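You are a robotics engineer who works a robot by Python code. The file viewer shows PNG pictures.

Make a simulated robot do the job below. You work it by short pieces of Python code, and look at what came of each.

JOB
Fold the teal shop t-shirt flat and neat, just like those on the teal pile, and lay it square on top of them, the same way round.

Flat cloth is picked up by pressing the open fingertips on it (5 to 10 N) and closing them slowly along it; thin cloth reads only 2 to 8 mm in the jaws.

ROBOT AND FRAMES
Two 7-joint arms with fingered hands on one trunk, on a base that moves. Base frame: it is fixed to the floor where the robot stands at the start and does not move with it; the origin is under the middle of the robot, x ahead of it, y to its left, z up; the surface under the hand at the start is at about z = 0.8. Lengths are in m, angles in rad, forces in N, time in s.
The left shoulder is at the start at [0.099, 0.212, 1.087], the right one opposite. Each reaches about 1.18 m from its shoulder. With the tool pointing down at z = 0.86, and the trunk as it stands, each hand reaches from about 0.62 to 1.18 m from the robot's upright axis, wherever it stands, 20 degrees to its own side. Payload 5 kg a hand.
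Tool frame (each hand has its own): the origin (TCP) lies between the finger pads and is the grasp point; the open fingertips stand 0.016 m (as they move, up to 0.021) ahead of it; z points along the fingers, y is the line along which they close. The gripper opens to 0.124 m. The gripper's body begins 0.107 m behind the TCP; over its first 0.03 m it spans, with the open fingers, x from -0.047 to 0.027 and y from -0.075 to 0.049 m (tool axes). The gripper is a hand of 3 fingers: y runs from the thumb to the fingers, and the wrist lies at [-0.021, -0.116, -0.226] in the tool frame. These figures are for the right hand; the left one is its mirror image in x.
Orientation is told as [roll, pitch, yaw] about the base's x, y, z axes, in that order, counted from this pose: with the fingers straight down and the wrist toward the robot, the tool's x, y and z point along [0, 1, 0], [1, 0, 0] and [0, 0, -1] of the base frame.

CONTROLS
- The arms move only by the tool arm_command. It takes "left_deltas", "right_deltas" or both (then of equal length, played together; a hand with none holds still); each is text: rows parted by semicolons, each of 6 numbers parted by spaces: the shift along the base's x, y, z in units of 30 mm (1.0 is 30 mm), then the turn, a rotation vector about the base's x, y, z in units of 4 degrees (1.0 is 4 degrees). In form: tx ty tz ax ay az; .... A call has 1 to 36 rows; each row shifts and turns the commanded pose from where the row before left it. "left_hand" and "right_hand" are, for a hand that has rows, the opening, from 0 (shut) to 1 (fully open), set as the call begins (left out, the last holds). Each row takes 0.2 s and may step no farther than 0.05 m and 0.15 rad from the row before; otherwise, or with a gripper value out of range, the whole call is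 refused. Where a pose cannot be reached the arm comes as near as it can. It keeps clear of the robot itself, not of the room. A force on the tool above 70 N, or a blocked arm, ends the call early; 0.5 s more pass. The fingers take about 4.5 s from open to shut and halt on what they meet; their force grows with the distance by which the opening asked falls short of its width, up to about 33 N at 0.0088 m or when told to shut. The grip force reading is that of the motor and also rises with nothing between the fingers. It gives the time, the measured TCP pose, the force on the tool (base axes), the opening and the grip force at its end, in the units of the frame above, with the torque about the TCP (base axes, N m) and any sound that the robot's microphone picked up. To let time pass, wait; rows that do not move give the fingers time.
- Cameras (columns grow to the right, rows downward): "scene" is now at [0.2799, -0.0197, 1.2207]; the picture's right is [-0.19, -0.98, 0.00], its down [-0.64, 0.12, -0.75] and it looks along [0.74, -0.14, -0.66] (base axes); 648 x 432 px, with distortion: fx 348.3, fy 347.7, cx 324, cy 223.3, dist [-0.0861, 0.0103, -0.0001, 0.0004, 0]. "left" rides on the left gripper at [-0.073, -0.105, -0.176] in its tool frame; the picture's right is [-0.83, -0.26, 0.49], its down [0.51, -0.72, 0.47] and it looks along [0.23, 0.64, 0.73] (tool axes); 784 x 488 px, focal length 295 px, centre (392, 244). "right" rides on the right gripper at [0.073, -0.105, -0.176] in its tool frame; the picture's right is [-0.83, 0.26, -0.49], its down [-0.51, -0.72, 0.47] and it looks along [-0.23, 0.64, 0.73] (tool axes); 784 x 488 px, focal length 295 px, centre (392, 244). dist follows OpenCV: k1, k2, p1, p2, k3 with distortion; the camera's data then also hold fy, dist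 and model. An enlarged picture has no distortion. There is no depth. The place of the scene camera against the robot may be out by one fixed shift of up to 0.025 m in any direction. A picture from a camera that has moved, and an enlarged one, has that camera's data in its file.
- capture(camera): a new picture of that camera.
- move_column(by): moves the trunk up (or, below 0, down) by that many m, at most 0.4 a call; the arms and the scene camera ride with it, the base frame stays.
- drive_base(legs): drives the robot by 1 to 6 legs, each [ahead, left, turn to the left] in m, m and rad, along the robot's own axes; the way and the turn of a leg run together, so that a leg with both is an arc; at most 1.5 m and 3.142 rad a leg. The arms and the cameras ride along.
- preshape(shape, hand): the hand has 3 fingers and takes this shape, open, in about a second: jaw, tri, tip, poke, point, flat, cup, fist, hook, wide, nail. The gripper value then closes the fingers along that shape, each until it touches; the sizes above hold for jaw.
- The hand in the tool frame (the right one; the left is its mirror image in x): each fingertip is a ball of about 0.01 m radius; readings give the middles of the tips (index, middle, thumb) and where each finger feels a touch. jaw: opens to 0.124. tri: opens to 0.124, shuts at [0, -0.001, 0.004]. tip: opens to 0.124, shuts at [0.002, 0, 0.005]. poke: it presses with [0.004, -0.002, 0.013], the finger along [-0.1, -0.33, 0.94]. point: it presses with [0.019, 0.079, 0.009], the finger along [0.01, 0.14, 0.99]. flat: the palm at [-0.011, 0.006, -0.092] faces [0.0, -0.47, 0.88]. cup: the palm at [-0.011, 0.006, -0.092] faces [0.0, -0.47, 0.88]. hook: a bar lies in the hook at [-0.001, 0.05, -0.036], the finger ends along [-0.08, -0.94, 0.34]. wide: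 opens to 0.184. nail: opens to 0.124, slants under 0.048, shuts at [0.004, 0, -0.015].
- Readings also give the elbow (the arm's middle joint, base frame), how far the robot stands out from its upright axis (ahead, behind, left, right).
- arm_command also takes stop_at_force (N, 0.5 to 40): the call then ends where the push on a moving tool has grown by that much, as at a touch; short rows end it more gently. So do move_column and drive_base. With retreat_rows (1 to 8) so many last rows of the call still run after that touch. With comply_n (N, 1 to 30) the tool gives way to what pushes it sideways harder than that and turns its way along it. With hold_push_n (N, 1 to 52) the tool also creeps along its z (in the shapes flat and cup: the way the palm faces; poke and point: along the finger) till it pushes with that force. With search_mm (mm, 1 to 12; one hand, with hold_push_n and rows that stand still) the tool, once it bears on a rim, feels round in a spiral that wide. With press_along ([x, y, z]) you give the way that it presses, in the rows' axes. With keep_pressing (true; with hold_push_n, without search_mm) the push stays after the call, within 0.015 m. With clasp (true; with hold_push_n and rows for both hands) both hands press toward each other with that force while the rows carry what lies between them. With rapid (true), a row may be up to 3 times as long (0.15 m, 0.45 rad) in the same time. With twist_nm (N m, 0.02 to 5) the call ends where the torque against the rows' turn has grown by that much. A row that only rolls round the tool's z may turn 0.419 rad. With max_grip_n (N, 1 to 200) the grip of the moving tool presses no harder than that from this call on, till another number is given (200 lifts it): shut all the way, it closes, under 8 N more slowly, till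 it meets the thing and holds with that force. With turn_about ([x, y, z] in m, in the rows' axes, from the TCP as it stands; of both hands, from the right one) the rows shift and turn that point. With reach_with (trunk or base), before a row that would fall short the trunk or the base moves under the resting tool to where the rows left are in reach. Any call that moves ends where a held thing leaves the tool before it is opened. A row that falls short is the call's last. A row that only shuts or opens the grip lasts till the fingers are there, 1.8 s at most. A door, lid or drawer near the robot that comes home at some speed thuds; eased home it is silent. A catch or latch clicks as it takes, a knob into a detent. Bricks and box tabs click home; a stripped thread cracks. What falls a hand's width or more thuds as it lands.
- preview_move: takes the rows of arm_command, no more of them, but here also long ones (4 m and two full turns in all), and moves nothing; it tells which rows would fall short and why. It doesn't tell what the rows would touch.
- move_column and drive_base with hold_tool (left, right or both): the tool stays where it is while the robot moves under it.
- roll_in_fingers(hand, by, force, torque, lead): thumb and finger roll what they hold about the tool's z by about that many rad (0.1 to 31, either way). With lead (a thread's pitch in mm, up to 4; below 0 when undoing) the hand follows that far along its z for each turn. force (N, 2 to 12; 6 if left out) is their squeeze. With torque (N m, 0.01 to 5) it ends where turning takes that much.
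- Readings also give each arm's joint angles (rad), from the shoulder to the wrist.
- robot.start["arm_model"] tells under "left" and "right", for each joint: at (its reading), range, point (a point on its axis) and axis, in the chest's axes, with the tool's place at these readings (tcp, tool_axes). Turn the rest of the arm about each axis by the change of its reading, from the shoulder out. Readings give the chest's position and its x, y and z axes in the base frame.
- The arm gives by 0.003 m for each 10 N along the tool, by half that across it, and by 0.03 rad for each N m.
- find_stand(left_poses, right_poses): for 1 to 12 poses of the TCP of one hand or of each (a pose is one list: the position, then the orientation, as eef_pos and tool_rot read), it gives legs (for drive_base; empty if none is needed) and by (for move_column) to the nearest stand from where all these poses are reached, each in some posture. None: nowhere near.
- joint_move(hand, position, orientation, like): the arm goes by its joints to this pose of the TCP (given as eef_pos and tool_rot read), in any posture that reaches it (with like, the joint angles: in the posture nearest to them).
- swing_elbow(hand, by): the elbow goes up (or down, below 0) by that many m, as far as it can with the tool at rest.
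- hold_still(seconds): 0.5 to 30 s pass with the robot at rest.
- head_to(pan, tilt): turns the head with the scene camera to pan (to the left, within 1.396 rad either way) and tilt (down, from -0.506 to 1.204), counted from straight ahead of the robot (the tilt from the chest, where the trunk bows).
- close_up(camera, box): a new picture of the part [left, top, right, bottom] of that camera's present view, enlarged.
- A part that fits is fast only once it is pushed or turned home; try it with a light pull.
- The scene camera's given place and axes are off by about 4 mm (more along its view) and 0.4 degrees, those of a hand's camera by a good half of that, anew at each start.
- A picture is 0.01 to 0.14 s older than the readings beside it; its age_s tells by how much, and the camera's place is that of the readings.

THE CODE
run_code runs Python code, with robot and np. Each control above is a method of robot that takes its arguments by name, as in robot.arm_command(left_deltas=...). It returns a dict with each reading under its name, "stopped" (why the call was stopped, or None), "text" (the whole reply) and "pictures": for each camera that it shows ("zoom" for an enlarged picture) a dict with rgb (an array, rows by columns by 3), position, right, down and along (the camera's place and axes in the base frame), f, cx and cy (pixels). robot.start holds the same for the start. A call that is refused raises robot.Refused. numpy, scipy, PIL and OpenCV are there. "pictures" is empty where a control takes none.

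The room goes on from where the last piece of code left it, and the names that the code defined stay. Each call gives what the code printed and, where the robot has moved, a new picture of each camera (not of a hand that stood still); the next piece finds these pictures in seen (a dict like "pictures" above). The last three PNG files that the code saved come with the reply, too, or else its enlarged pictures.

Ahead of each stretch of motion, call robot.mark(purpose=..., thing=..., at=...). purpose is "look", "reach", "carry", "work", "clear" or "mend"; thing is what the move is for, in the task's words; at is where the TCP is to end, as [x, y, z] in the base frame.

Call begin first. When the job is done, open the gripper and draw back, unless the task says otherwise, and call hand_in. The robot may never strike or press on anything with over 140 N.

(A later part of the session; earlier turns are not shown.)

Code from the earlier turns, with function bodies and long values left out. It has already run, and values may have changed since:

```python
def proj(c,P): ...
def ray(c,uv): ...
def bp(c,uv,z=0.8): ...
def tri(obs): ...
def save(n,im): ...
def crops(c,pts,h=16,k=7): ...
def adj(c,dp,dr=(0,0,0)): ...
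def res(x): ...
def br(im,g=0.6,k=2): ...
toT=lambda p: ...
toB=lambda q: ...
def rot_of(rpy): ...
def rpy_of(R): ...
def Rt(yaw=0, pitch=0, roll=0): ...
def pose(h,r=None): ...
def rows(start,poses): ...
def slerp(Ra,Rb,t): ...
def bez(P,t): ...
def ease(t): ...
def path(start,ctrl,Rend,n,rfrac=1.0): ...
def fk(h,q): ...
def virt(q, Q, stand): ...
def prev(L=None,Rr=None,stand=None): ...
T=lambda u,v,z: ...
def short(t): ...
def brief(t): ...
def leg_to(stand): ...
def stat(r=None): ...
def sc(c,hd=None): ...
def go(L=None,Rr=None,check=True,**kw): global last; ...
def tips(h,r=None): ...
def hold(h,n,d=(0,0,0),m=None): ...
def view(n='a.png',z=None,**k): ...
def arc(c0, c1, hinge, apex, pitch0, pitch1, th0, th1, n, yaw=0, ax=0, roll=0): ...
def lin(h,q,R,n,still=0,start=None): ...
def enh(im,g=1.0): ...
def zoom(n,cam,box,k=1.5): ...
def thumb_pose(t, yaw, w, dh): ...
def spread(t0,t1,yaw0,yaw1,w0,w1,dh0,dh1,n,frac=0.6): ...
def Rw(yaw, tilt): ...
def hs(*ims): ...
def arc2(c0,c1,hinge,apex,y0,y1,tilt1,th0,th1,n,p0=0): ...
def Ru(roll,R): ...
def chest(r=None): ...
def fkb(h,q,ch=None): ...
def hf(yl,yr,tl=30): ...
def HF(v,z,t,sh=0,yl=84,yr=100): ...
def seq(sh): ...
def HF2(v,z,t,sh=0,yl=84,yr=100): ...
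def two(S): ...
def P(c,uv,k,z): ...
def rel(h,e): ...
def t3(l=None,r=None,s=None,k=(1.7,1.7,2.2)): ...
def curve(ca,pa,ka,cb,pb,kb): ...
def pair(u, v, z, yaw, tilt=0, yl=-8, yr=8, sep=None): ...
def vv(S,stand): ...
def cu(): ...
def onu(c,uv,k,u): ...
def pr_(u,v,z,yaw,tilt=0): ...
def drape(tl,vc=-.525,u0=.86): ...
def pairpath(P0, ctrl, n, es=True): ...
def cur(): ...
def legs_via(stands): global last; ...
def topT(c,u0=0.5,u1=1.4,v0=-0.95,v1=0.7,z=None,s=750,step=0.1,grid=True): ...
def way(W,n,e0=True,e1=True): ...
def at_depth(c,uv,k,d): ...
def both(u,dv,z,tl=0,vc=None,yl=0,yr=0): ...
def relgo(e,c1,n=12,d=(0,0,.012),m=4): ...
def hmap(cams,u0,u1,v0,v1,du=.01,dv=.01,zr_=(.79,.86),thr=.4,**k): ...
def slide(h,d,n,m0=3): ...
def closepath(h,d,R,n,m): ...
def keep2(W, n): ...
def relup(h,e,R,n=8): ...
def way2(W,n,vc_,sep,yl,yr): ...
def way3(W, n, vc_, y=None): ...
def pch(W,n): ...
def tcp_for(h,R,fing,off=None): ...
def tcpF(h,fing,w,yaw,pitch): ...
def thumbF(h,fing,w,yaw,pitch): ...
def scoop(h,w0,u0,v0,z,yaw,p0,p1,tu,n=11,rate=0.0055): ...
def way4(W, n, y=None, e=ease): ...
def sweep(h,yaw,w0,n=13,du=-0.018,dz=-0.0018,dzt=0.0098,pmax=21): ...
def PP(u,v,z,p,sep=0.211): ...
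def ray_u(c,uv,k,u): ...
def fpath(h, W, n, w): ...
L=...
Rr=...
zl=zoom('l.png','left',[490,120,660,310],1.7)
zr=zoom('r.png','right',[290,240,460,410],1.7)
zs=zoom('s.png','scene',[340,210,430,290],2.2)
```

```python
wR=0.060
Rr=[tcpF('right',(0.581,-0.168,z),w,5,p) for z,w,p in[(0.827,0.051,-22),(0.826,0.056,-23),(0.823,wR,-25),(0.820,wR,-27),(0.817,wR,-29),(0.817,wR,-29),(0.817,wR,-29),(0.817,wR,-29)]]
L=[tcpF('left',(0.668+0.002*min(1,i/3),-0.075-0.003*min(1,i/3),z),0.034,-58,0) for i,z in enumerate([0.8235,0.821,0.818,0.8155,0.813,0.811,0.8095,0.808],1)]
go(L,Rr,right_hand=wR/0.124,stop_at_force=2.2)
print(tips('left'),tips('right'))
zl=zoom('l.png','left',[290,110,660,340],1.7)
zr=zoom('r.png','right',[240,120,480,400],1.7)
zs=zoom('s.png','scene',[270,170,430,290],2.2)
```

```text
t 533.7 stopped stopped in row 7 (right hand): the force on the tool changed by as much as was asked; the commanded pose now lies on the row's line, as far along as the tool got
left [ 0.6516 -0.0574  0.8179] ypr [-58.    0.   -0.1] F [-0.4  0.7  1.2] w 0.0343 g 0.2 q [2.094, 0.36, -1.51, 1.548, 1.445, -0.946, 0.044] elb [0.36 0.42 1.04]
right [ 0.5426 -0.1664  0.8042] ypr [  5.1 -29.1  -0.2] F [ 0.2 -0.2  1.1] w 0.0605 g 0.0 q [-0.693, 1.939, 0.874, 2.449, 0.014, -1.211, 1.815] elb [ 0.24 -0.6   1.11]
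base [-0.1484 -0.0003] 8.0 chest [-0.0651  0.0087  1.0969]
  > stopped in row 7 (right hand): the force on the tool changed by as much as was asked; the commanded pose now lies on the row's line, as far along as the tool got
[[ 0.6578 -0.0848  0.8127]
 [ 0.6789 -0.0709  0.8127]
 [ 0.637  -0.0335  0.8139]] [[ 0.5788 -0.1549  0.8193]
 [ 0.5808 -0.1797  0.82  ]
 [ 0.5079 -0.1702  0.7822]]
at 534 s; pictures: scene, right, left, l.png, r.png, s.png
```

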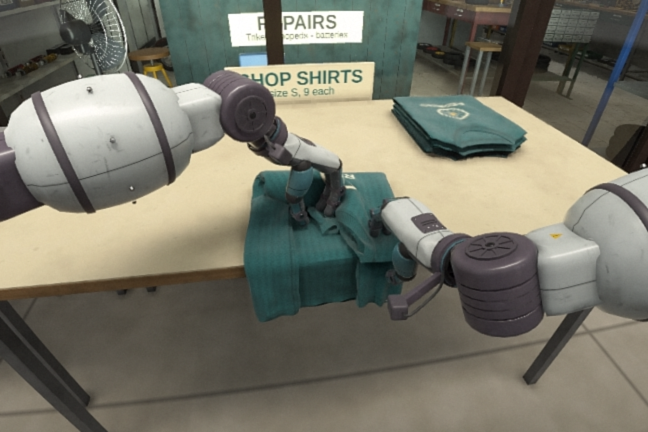

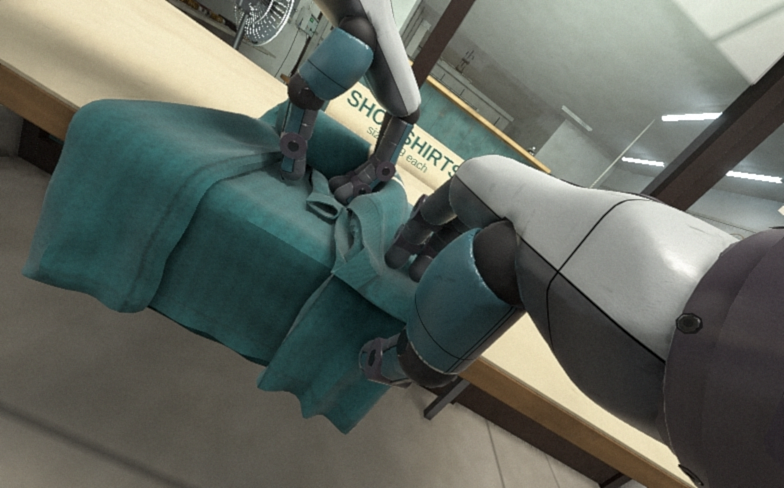

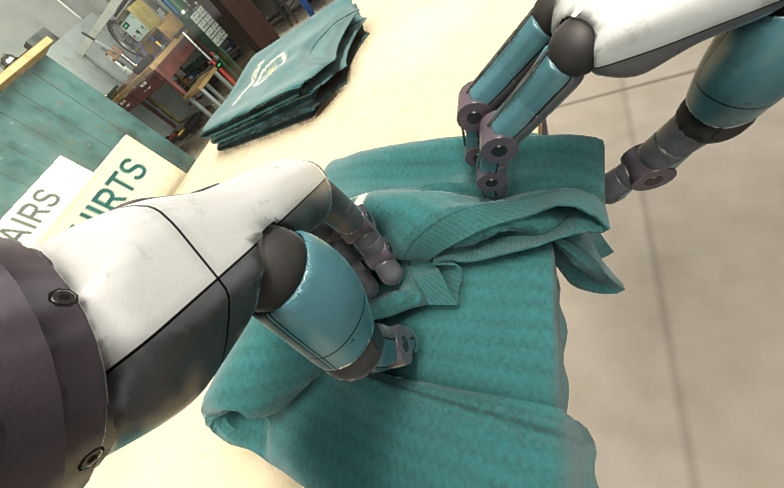

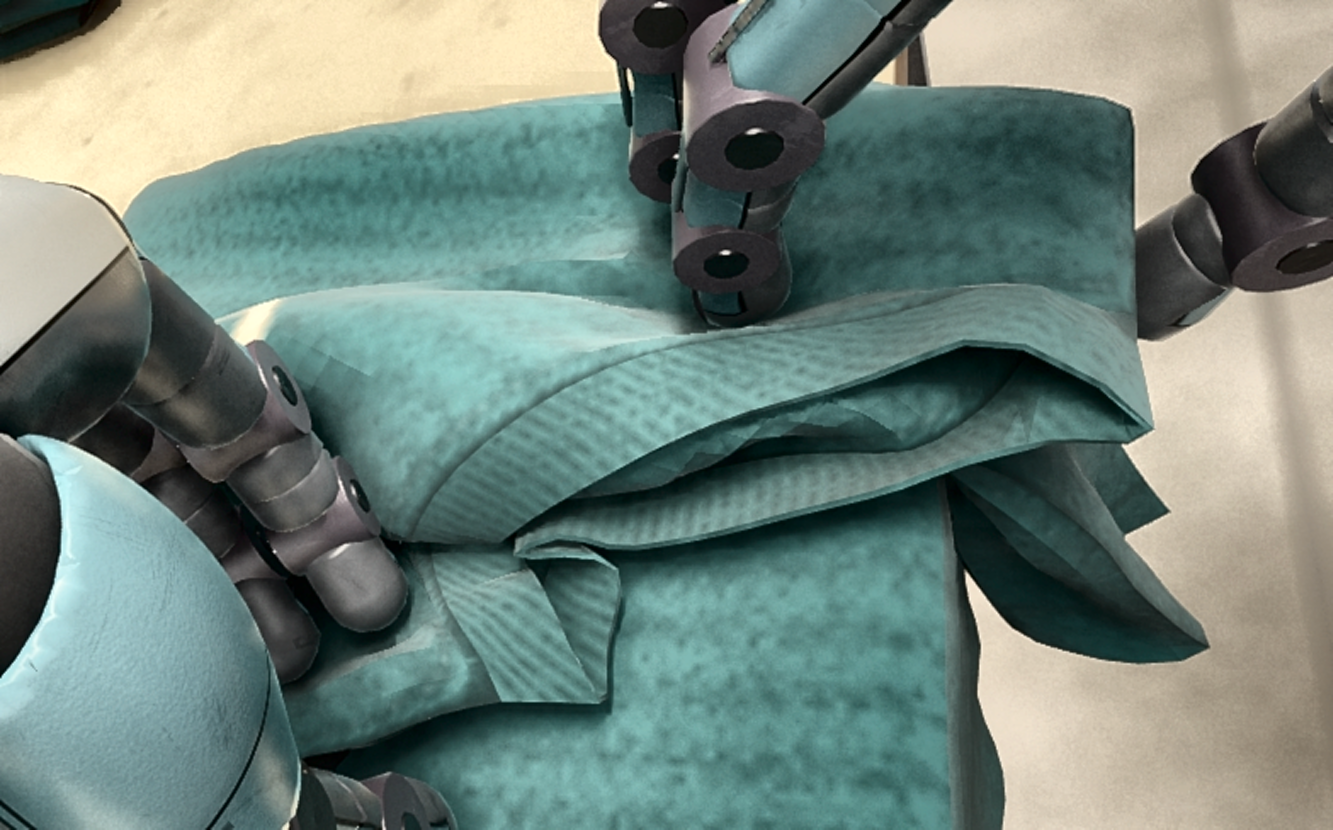

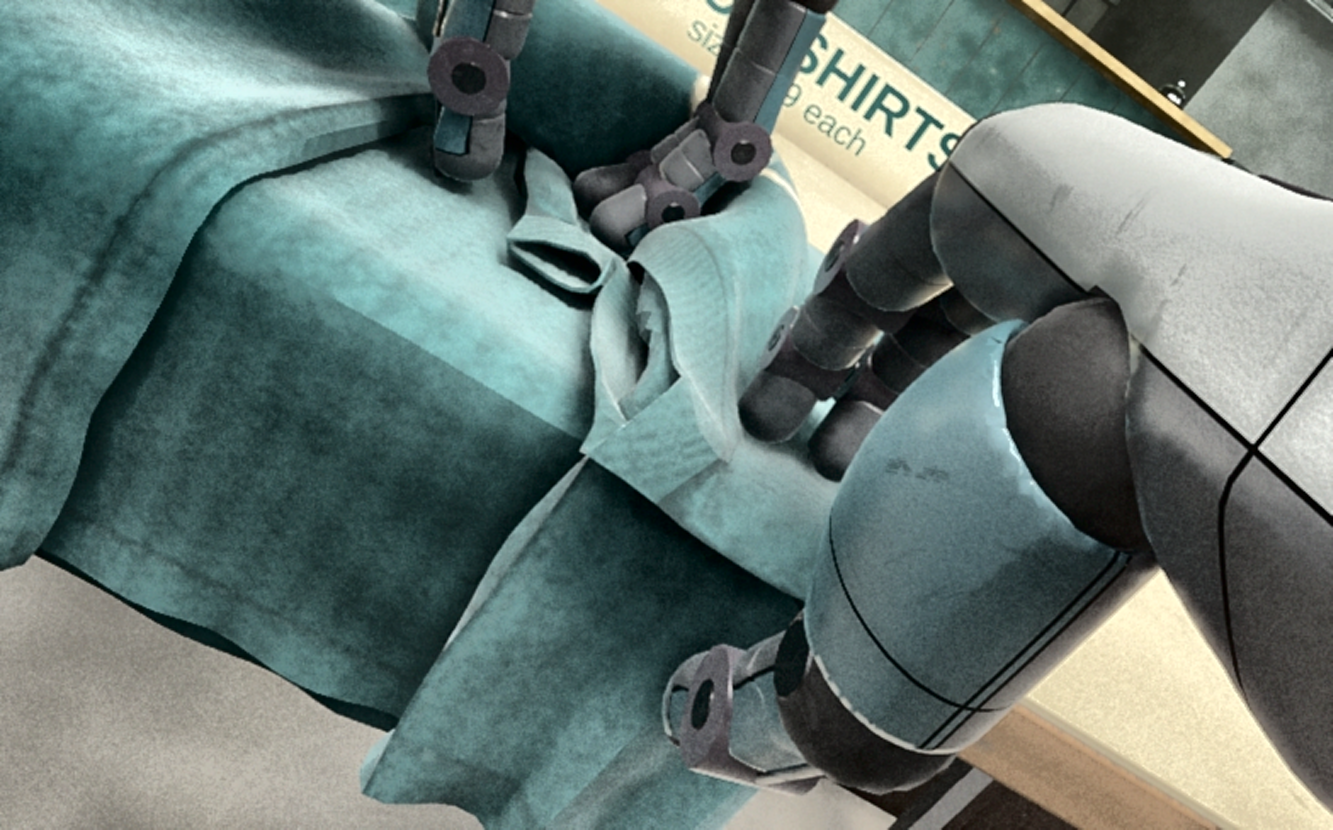

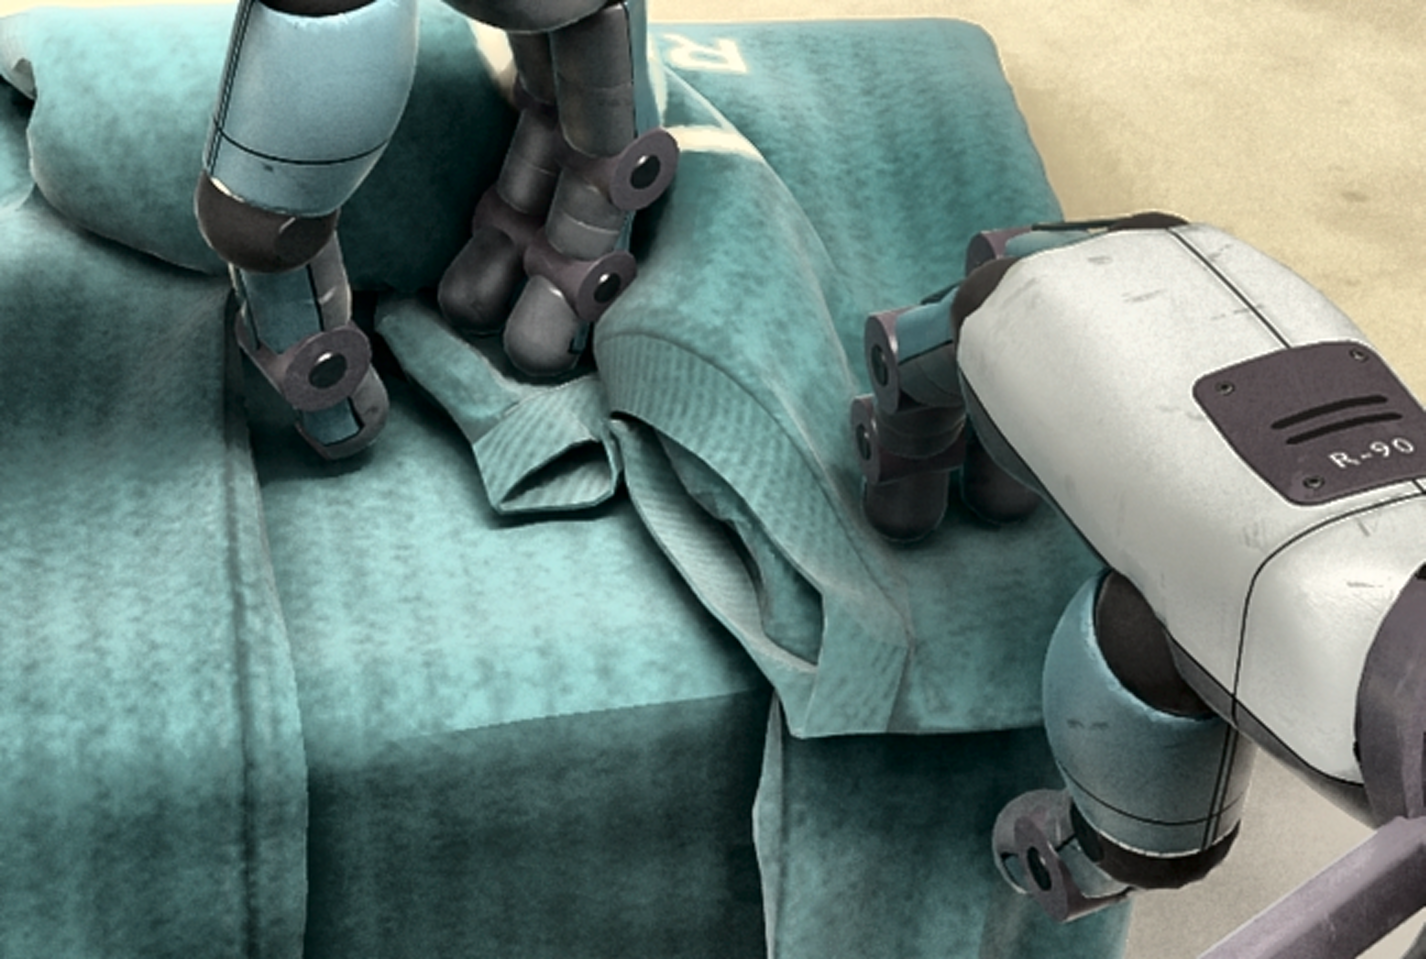

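```python
n=15
Rr=[];L=[]
for k in range(1,n+1):
    w=max(0,0.0605-0.0055*k);pt=np.interp(w,[0,0.005,0.016,0.027,0.038,0.049,0.0605],[1,0,-5,-13,-20,-24.5,-29])
    Rr.append(tcpF('right',(0.580,-0.1675,0.8185),w,5,pt))
    w=max(0,0.0343-0.0055*k)
    L.append(tcpF('left',(0.6685,-0.078,0.812),w,-58,0))
go(L,Rr,left_hand=0,right_hand=0)
print(tips('left'),tips('right'))
zl=zoom('l.png','left',[290,110,660,340],1.7)
zr=zoom('r.png','right',[240,120,480,400],1.7)
zs=zoom('s.png','scene',[270,170,430,290],2.2)
```

```text
t 537.6 stopped None
left [ 0.6599 -0.071   0.8177] ypr [-58.   0.   0.] F [-0.7  0.8  2.3] w 0.0 g 33.0 q [2.093, 0.325, -1.506, 1.51, 1.442, -0.948, 0.037] elb [0.36 0.4  1.04]
right [ 0.5698 -0.1642  0.824 ] ypr [ 5.2  0.9 -0.1] F [-0.4  0.4  2.6] w 0.0 g 33.5 q [-0.436, 2.07, 0.894, 2.203, 0.977, -1.033, 1.367] elb [ 0.27 -0.57  1.19]
base [-0.1484 -0.0003] 8.0 chest [-0.0655  0.0089  1.0969]
[[ 0.6566 -0.0827  0.8111]
 [ 0.6755 -0.0639  0.8129]
 [ 0.6554 -0.0636  0.8132]] [[ 0.5723 -0.1554  0.8188]
 [ 0.576  -0.1785  0.8199]
 [ 0.5564 -0.167   0.8203]]
at 539 s; pictures: scene, right, left, l.png, r.png, s.png
```

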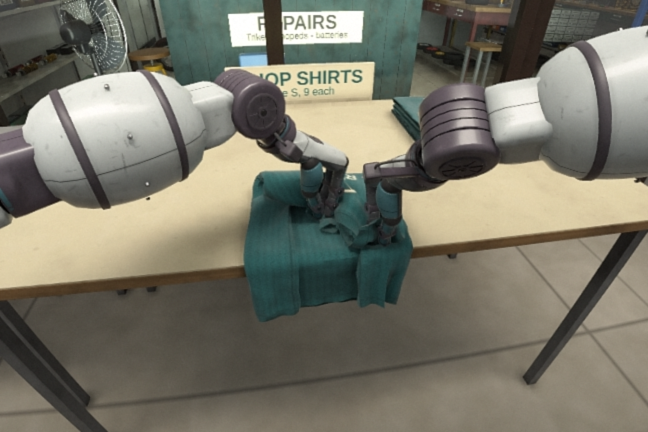

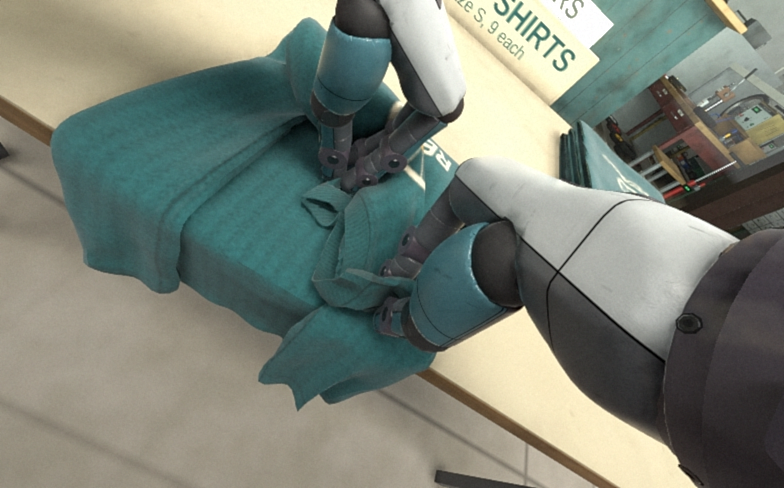

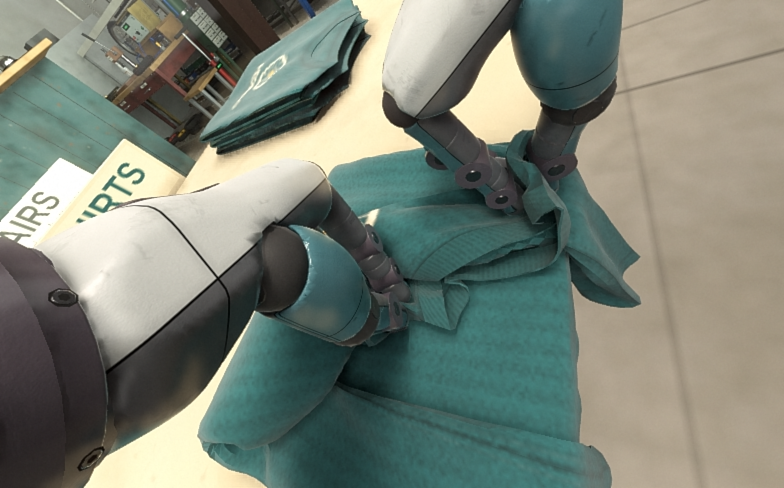

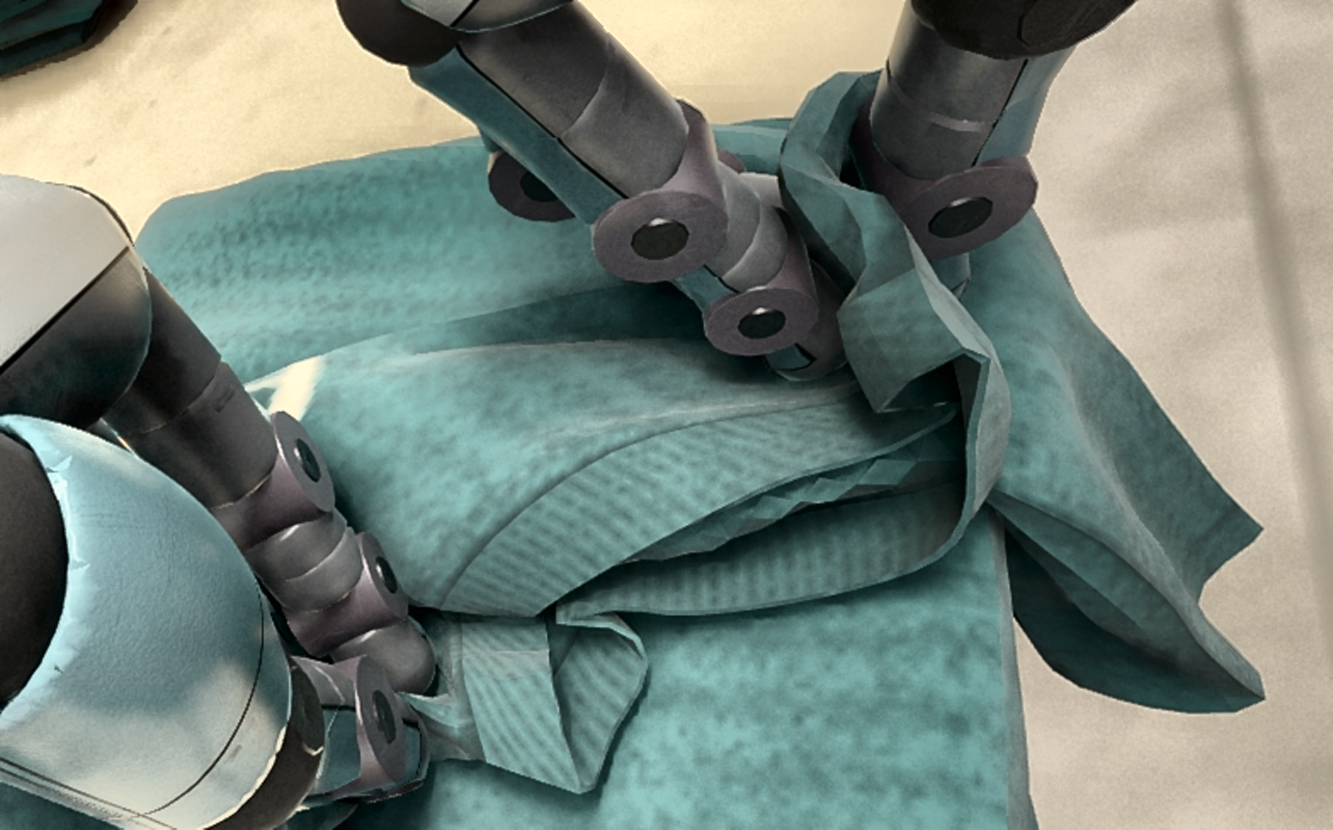

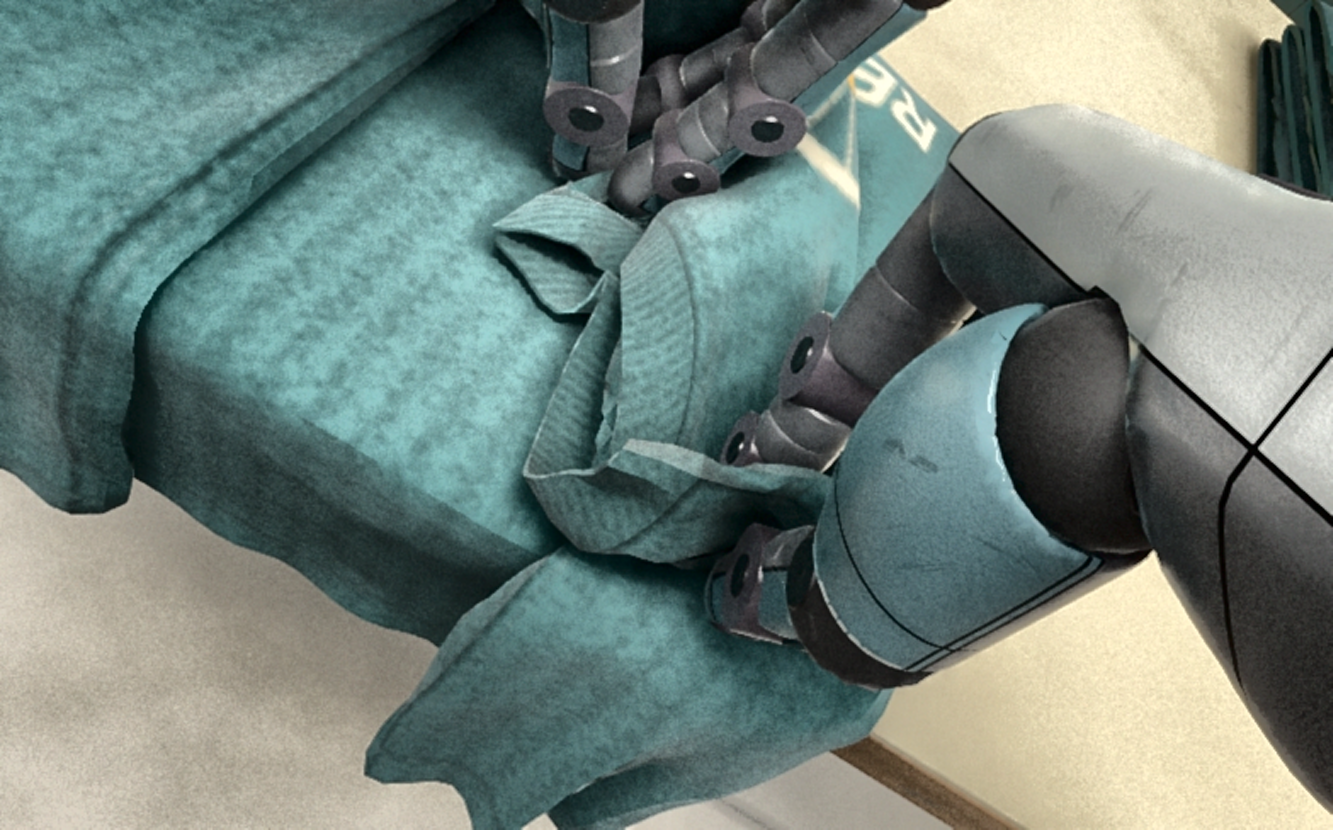

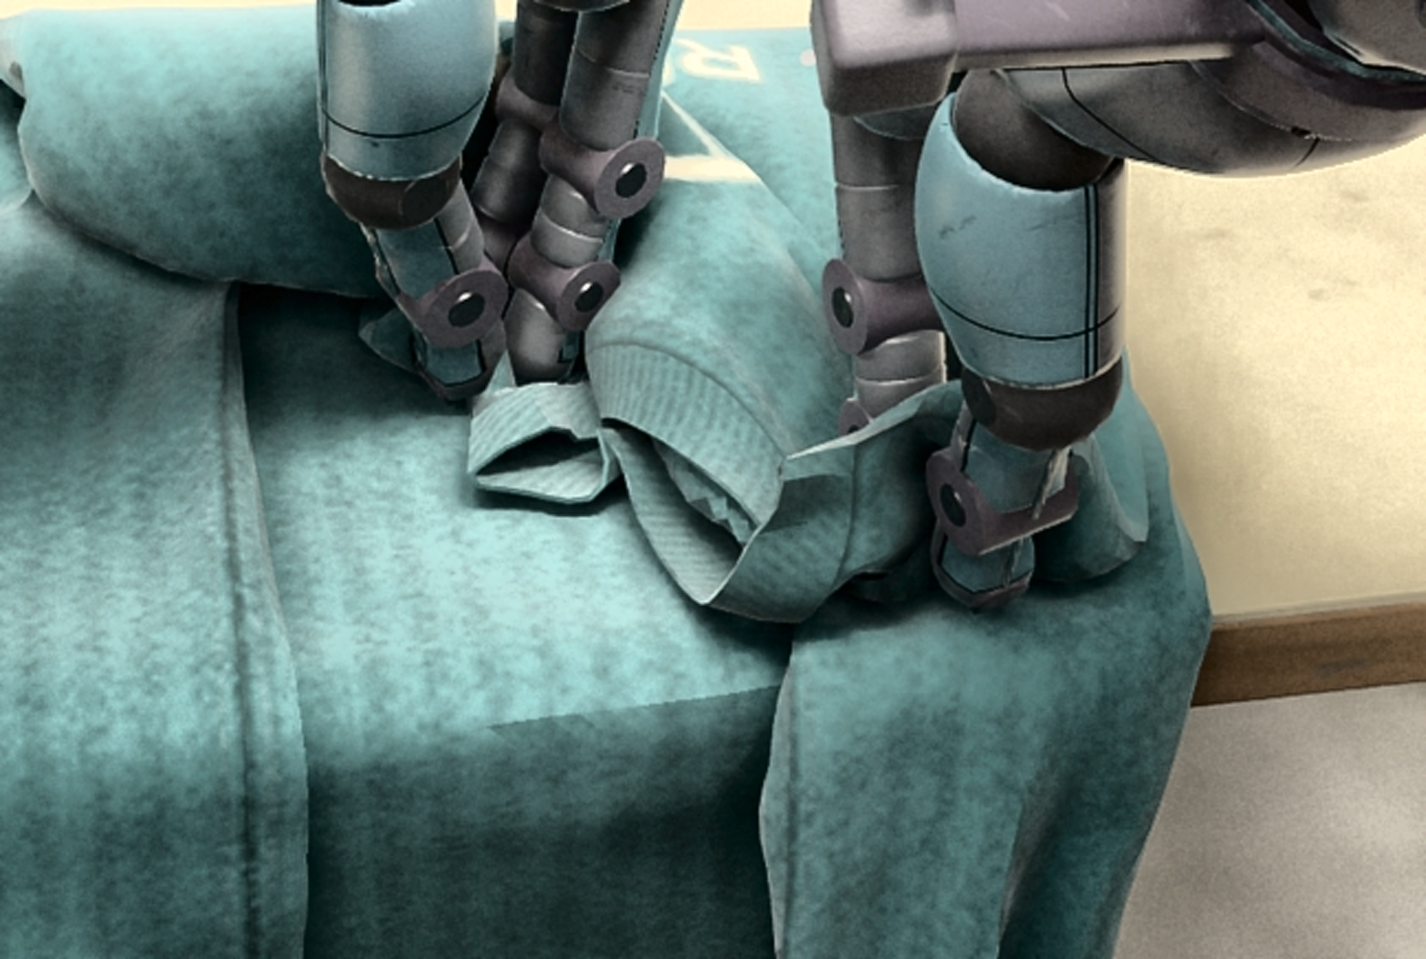

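```python
L=path(pose('left'),[T(0.655,-0.06,0.85),T(0.63,0.0,0.88),T(0.635,0.022,0.91)],Rt(-18,-4),10)
Rr=path(pose('right'),[T(0.572,-0.166,0.86),T(0.60,-0.175,0.89),T(0.625,-0.18,0.91)],Rt(4,-4),10)
robot.mark(purpose='mend',thing='teal t-shirt: lift the shoulder half to shake out the slumped side',at=list(map(float,L[-1][0])))
go(L,Rr)
zs=zoom('s.png','scene',[220,130,450,330],2.2)
```

```text
t 541.1 stopped None
left [0.6356 0.0222 0.9079] ypr [-18.1  -4.    0.3] F [-0.8 -0.2 -1.1] w 0.0 g 33.3 q [2.22, 0.51, -1.504, 1.848, 1.025, -1.203, 0.977] elb [0.33 0.48 1.09]
right [ 0.6254 -0.1806  0.9086] ypr [ 3.6 -4.  -0.2] F [-0.1 -0.3 -0.7] w 0.0 g 33.0 q [-0.342, 2.065, 0.951, 2.11, 1.07, -1.051, 1.26] elb [ 0.26 -0.57  1.21]
base [-0.1484 -0.0003] 8.0 chest [-0.0648  0.0086  1.0964]
at 541 s; pictures: scene, right, left, s.png
```

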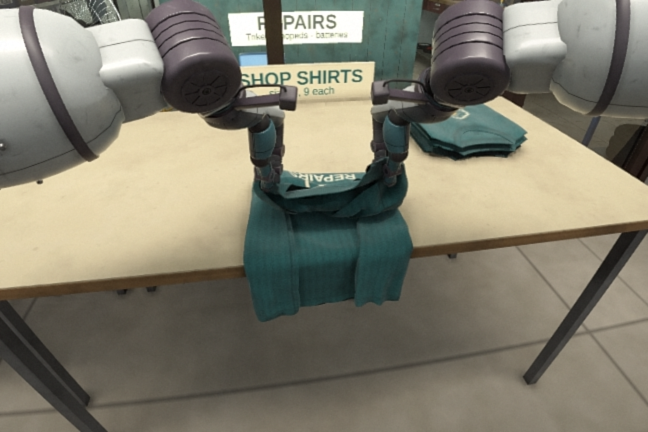

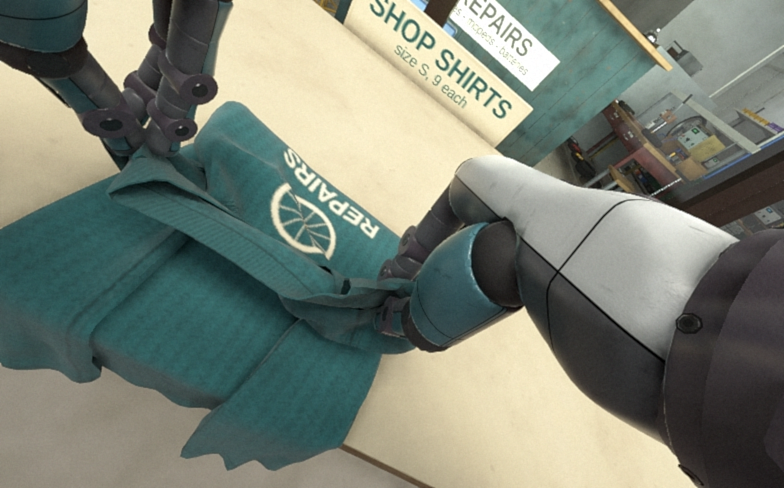

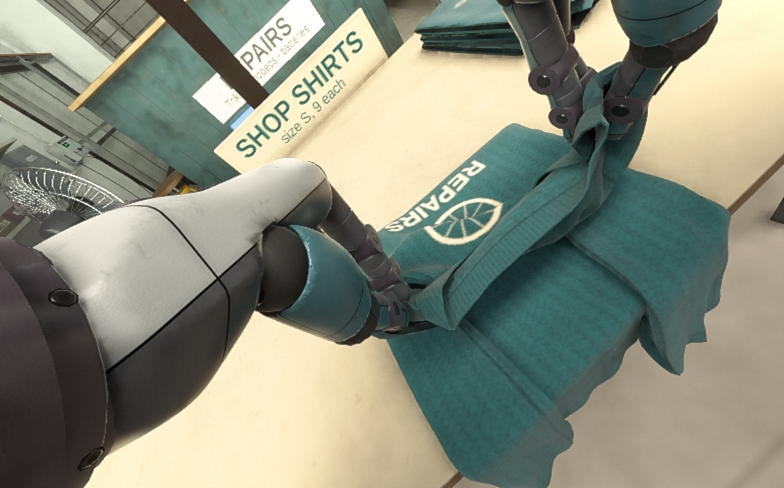

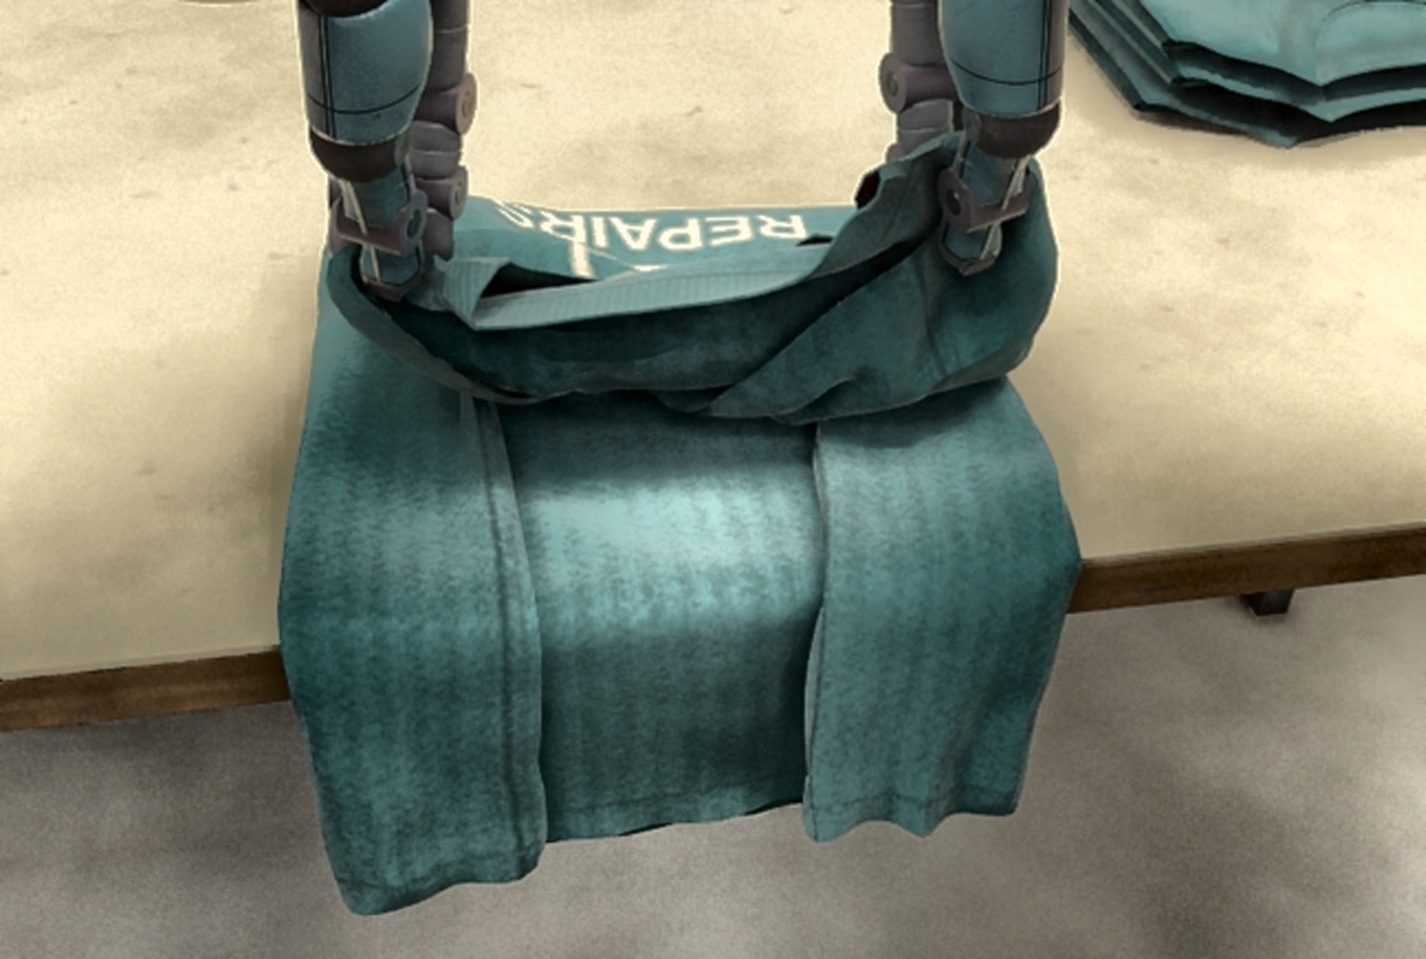

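```python
L,Rr=way4([(0.70,-0.075,0.99,0.21,-8),(0.85,-0.072,1.09,0.214,-15)],14,y=(-8,5))
robot.mark(purpose='mend',thing='teal t-shirt: hang the shoulder half straight',at=list(map(float,L[-1][0])))
go(L,Rr)
zs=zoom('s.png','scene',[200,10,450,330],2.2)
```

```text
t 545.3 stopped None
left [0.8503 0.0342 1.0896] ypr [ -7.8 -15.1  -0.1] F [-1.6 -0.9 -0.8] w 0.0 g 33.0 q [2.374, 0.26, -1.419, 1.206, 1.061, -1.112, 0.768] elb [0.37 0.37 1.17]
right [ 0.8503 -0.1792  1.0894] ypr [  5.  -14.8   0.3] F [-0.4  0.4 -1.3] w 0.0 g 32.8 q [-0.353, 2.332, 1.082, 1.477, 1.332, -0.871, 0.859] elb [ 0.33 -0.48  1.26]
base [-0.1483 -0.0002] 8.0 chest [-0.0646  0.0085  1.0964]
at 546 s; pictures: scene, right, left, s.png
```

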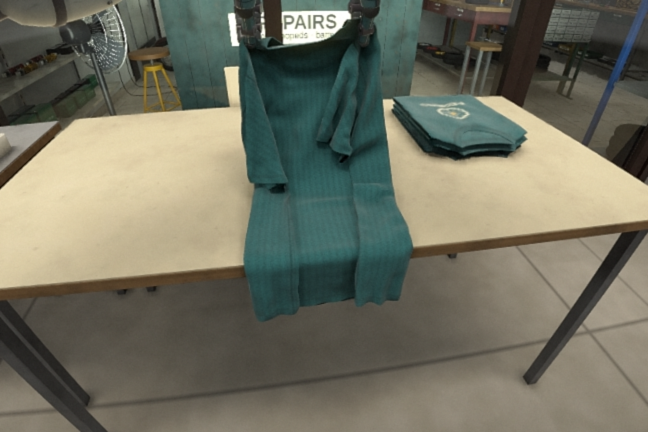

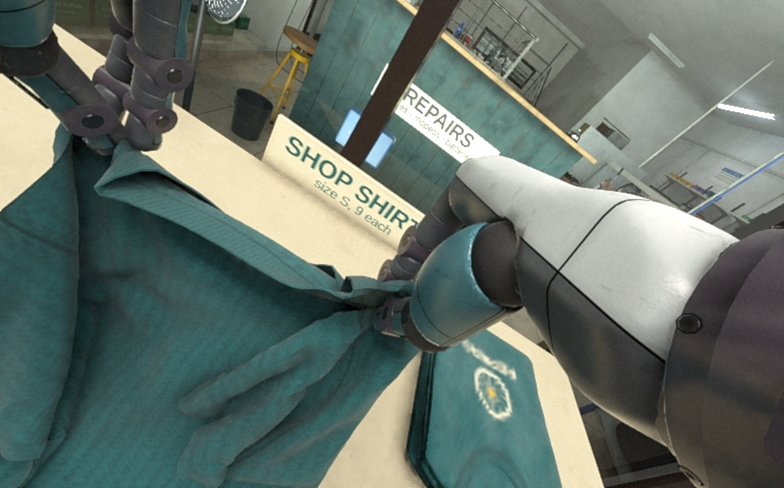

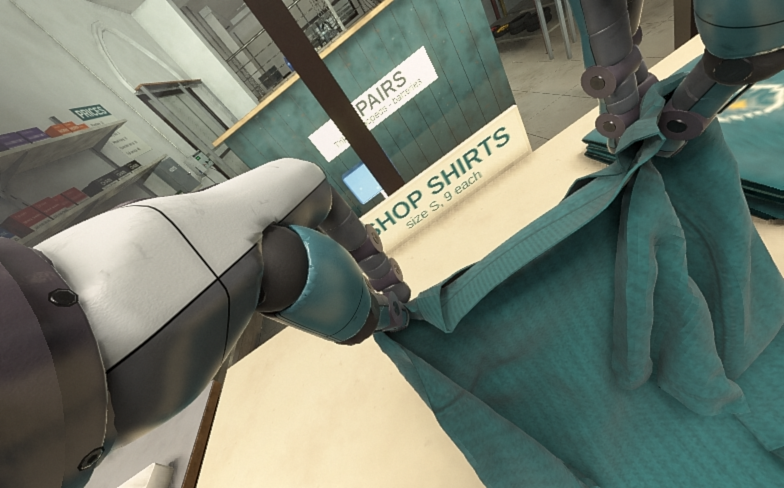

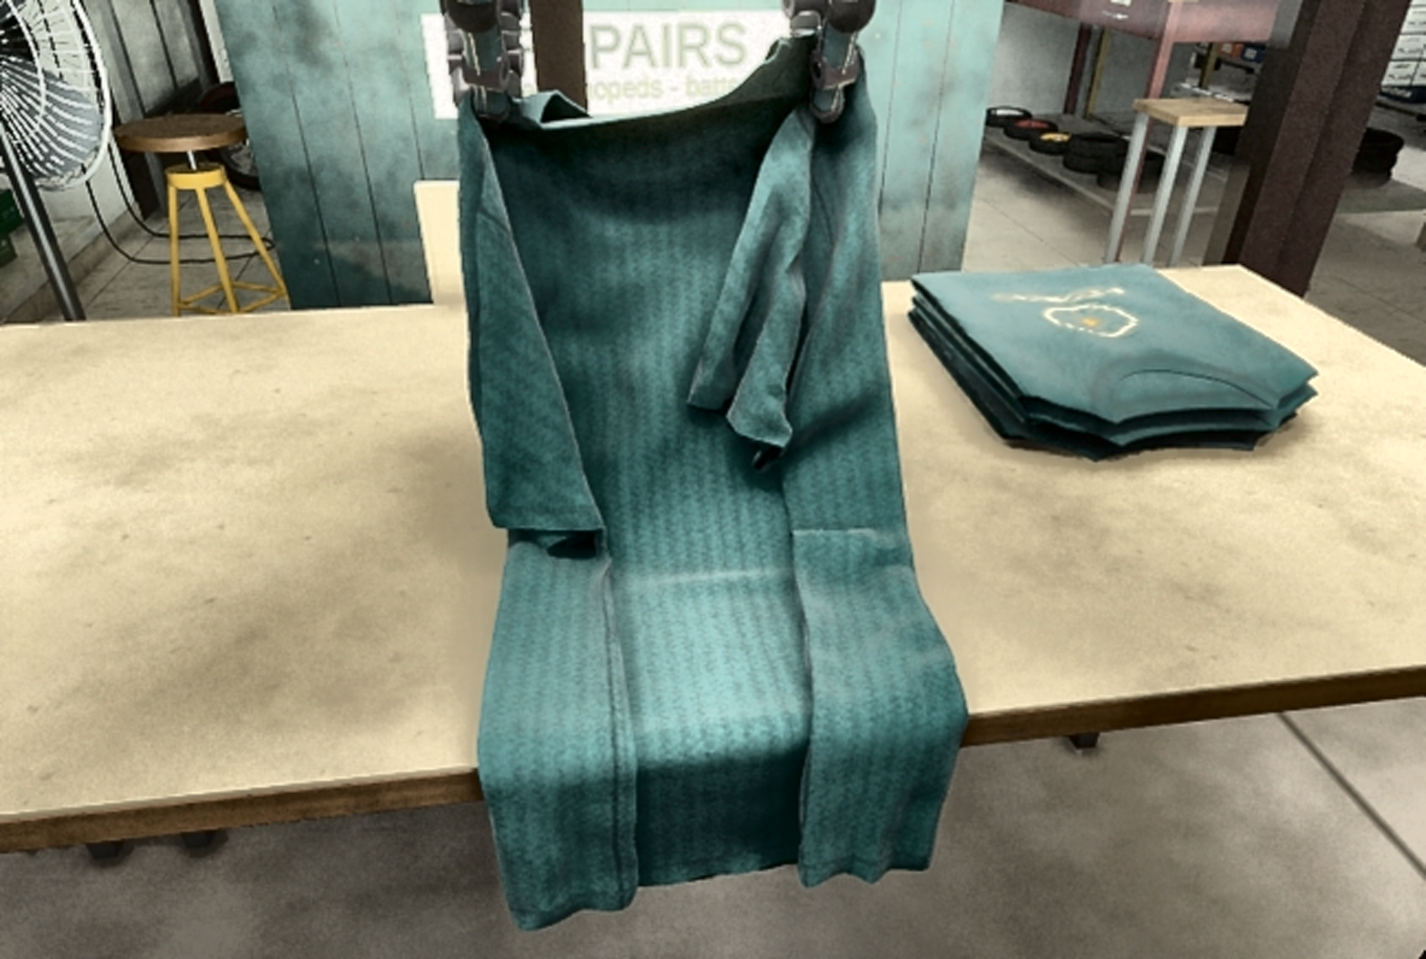

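```python
zs=zoom('s.png','scene',[215,20,425,230],2.2)
zr=zoom('r.png','right',[0,100,450,488],1.7)
zl=zoom('l.png','left',[330,120,784,488],1.7)
```

```text
at 546 s; pictures: s.png, r.png, l.png
```

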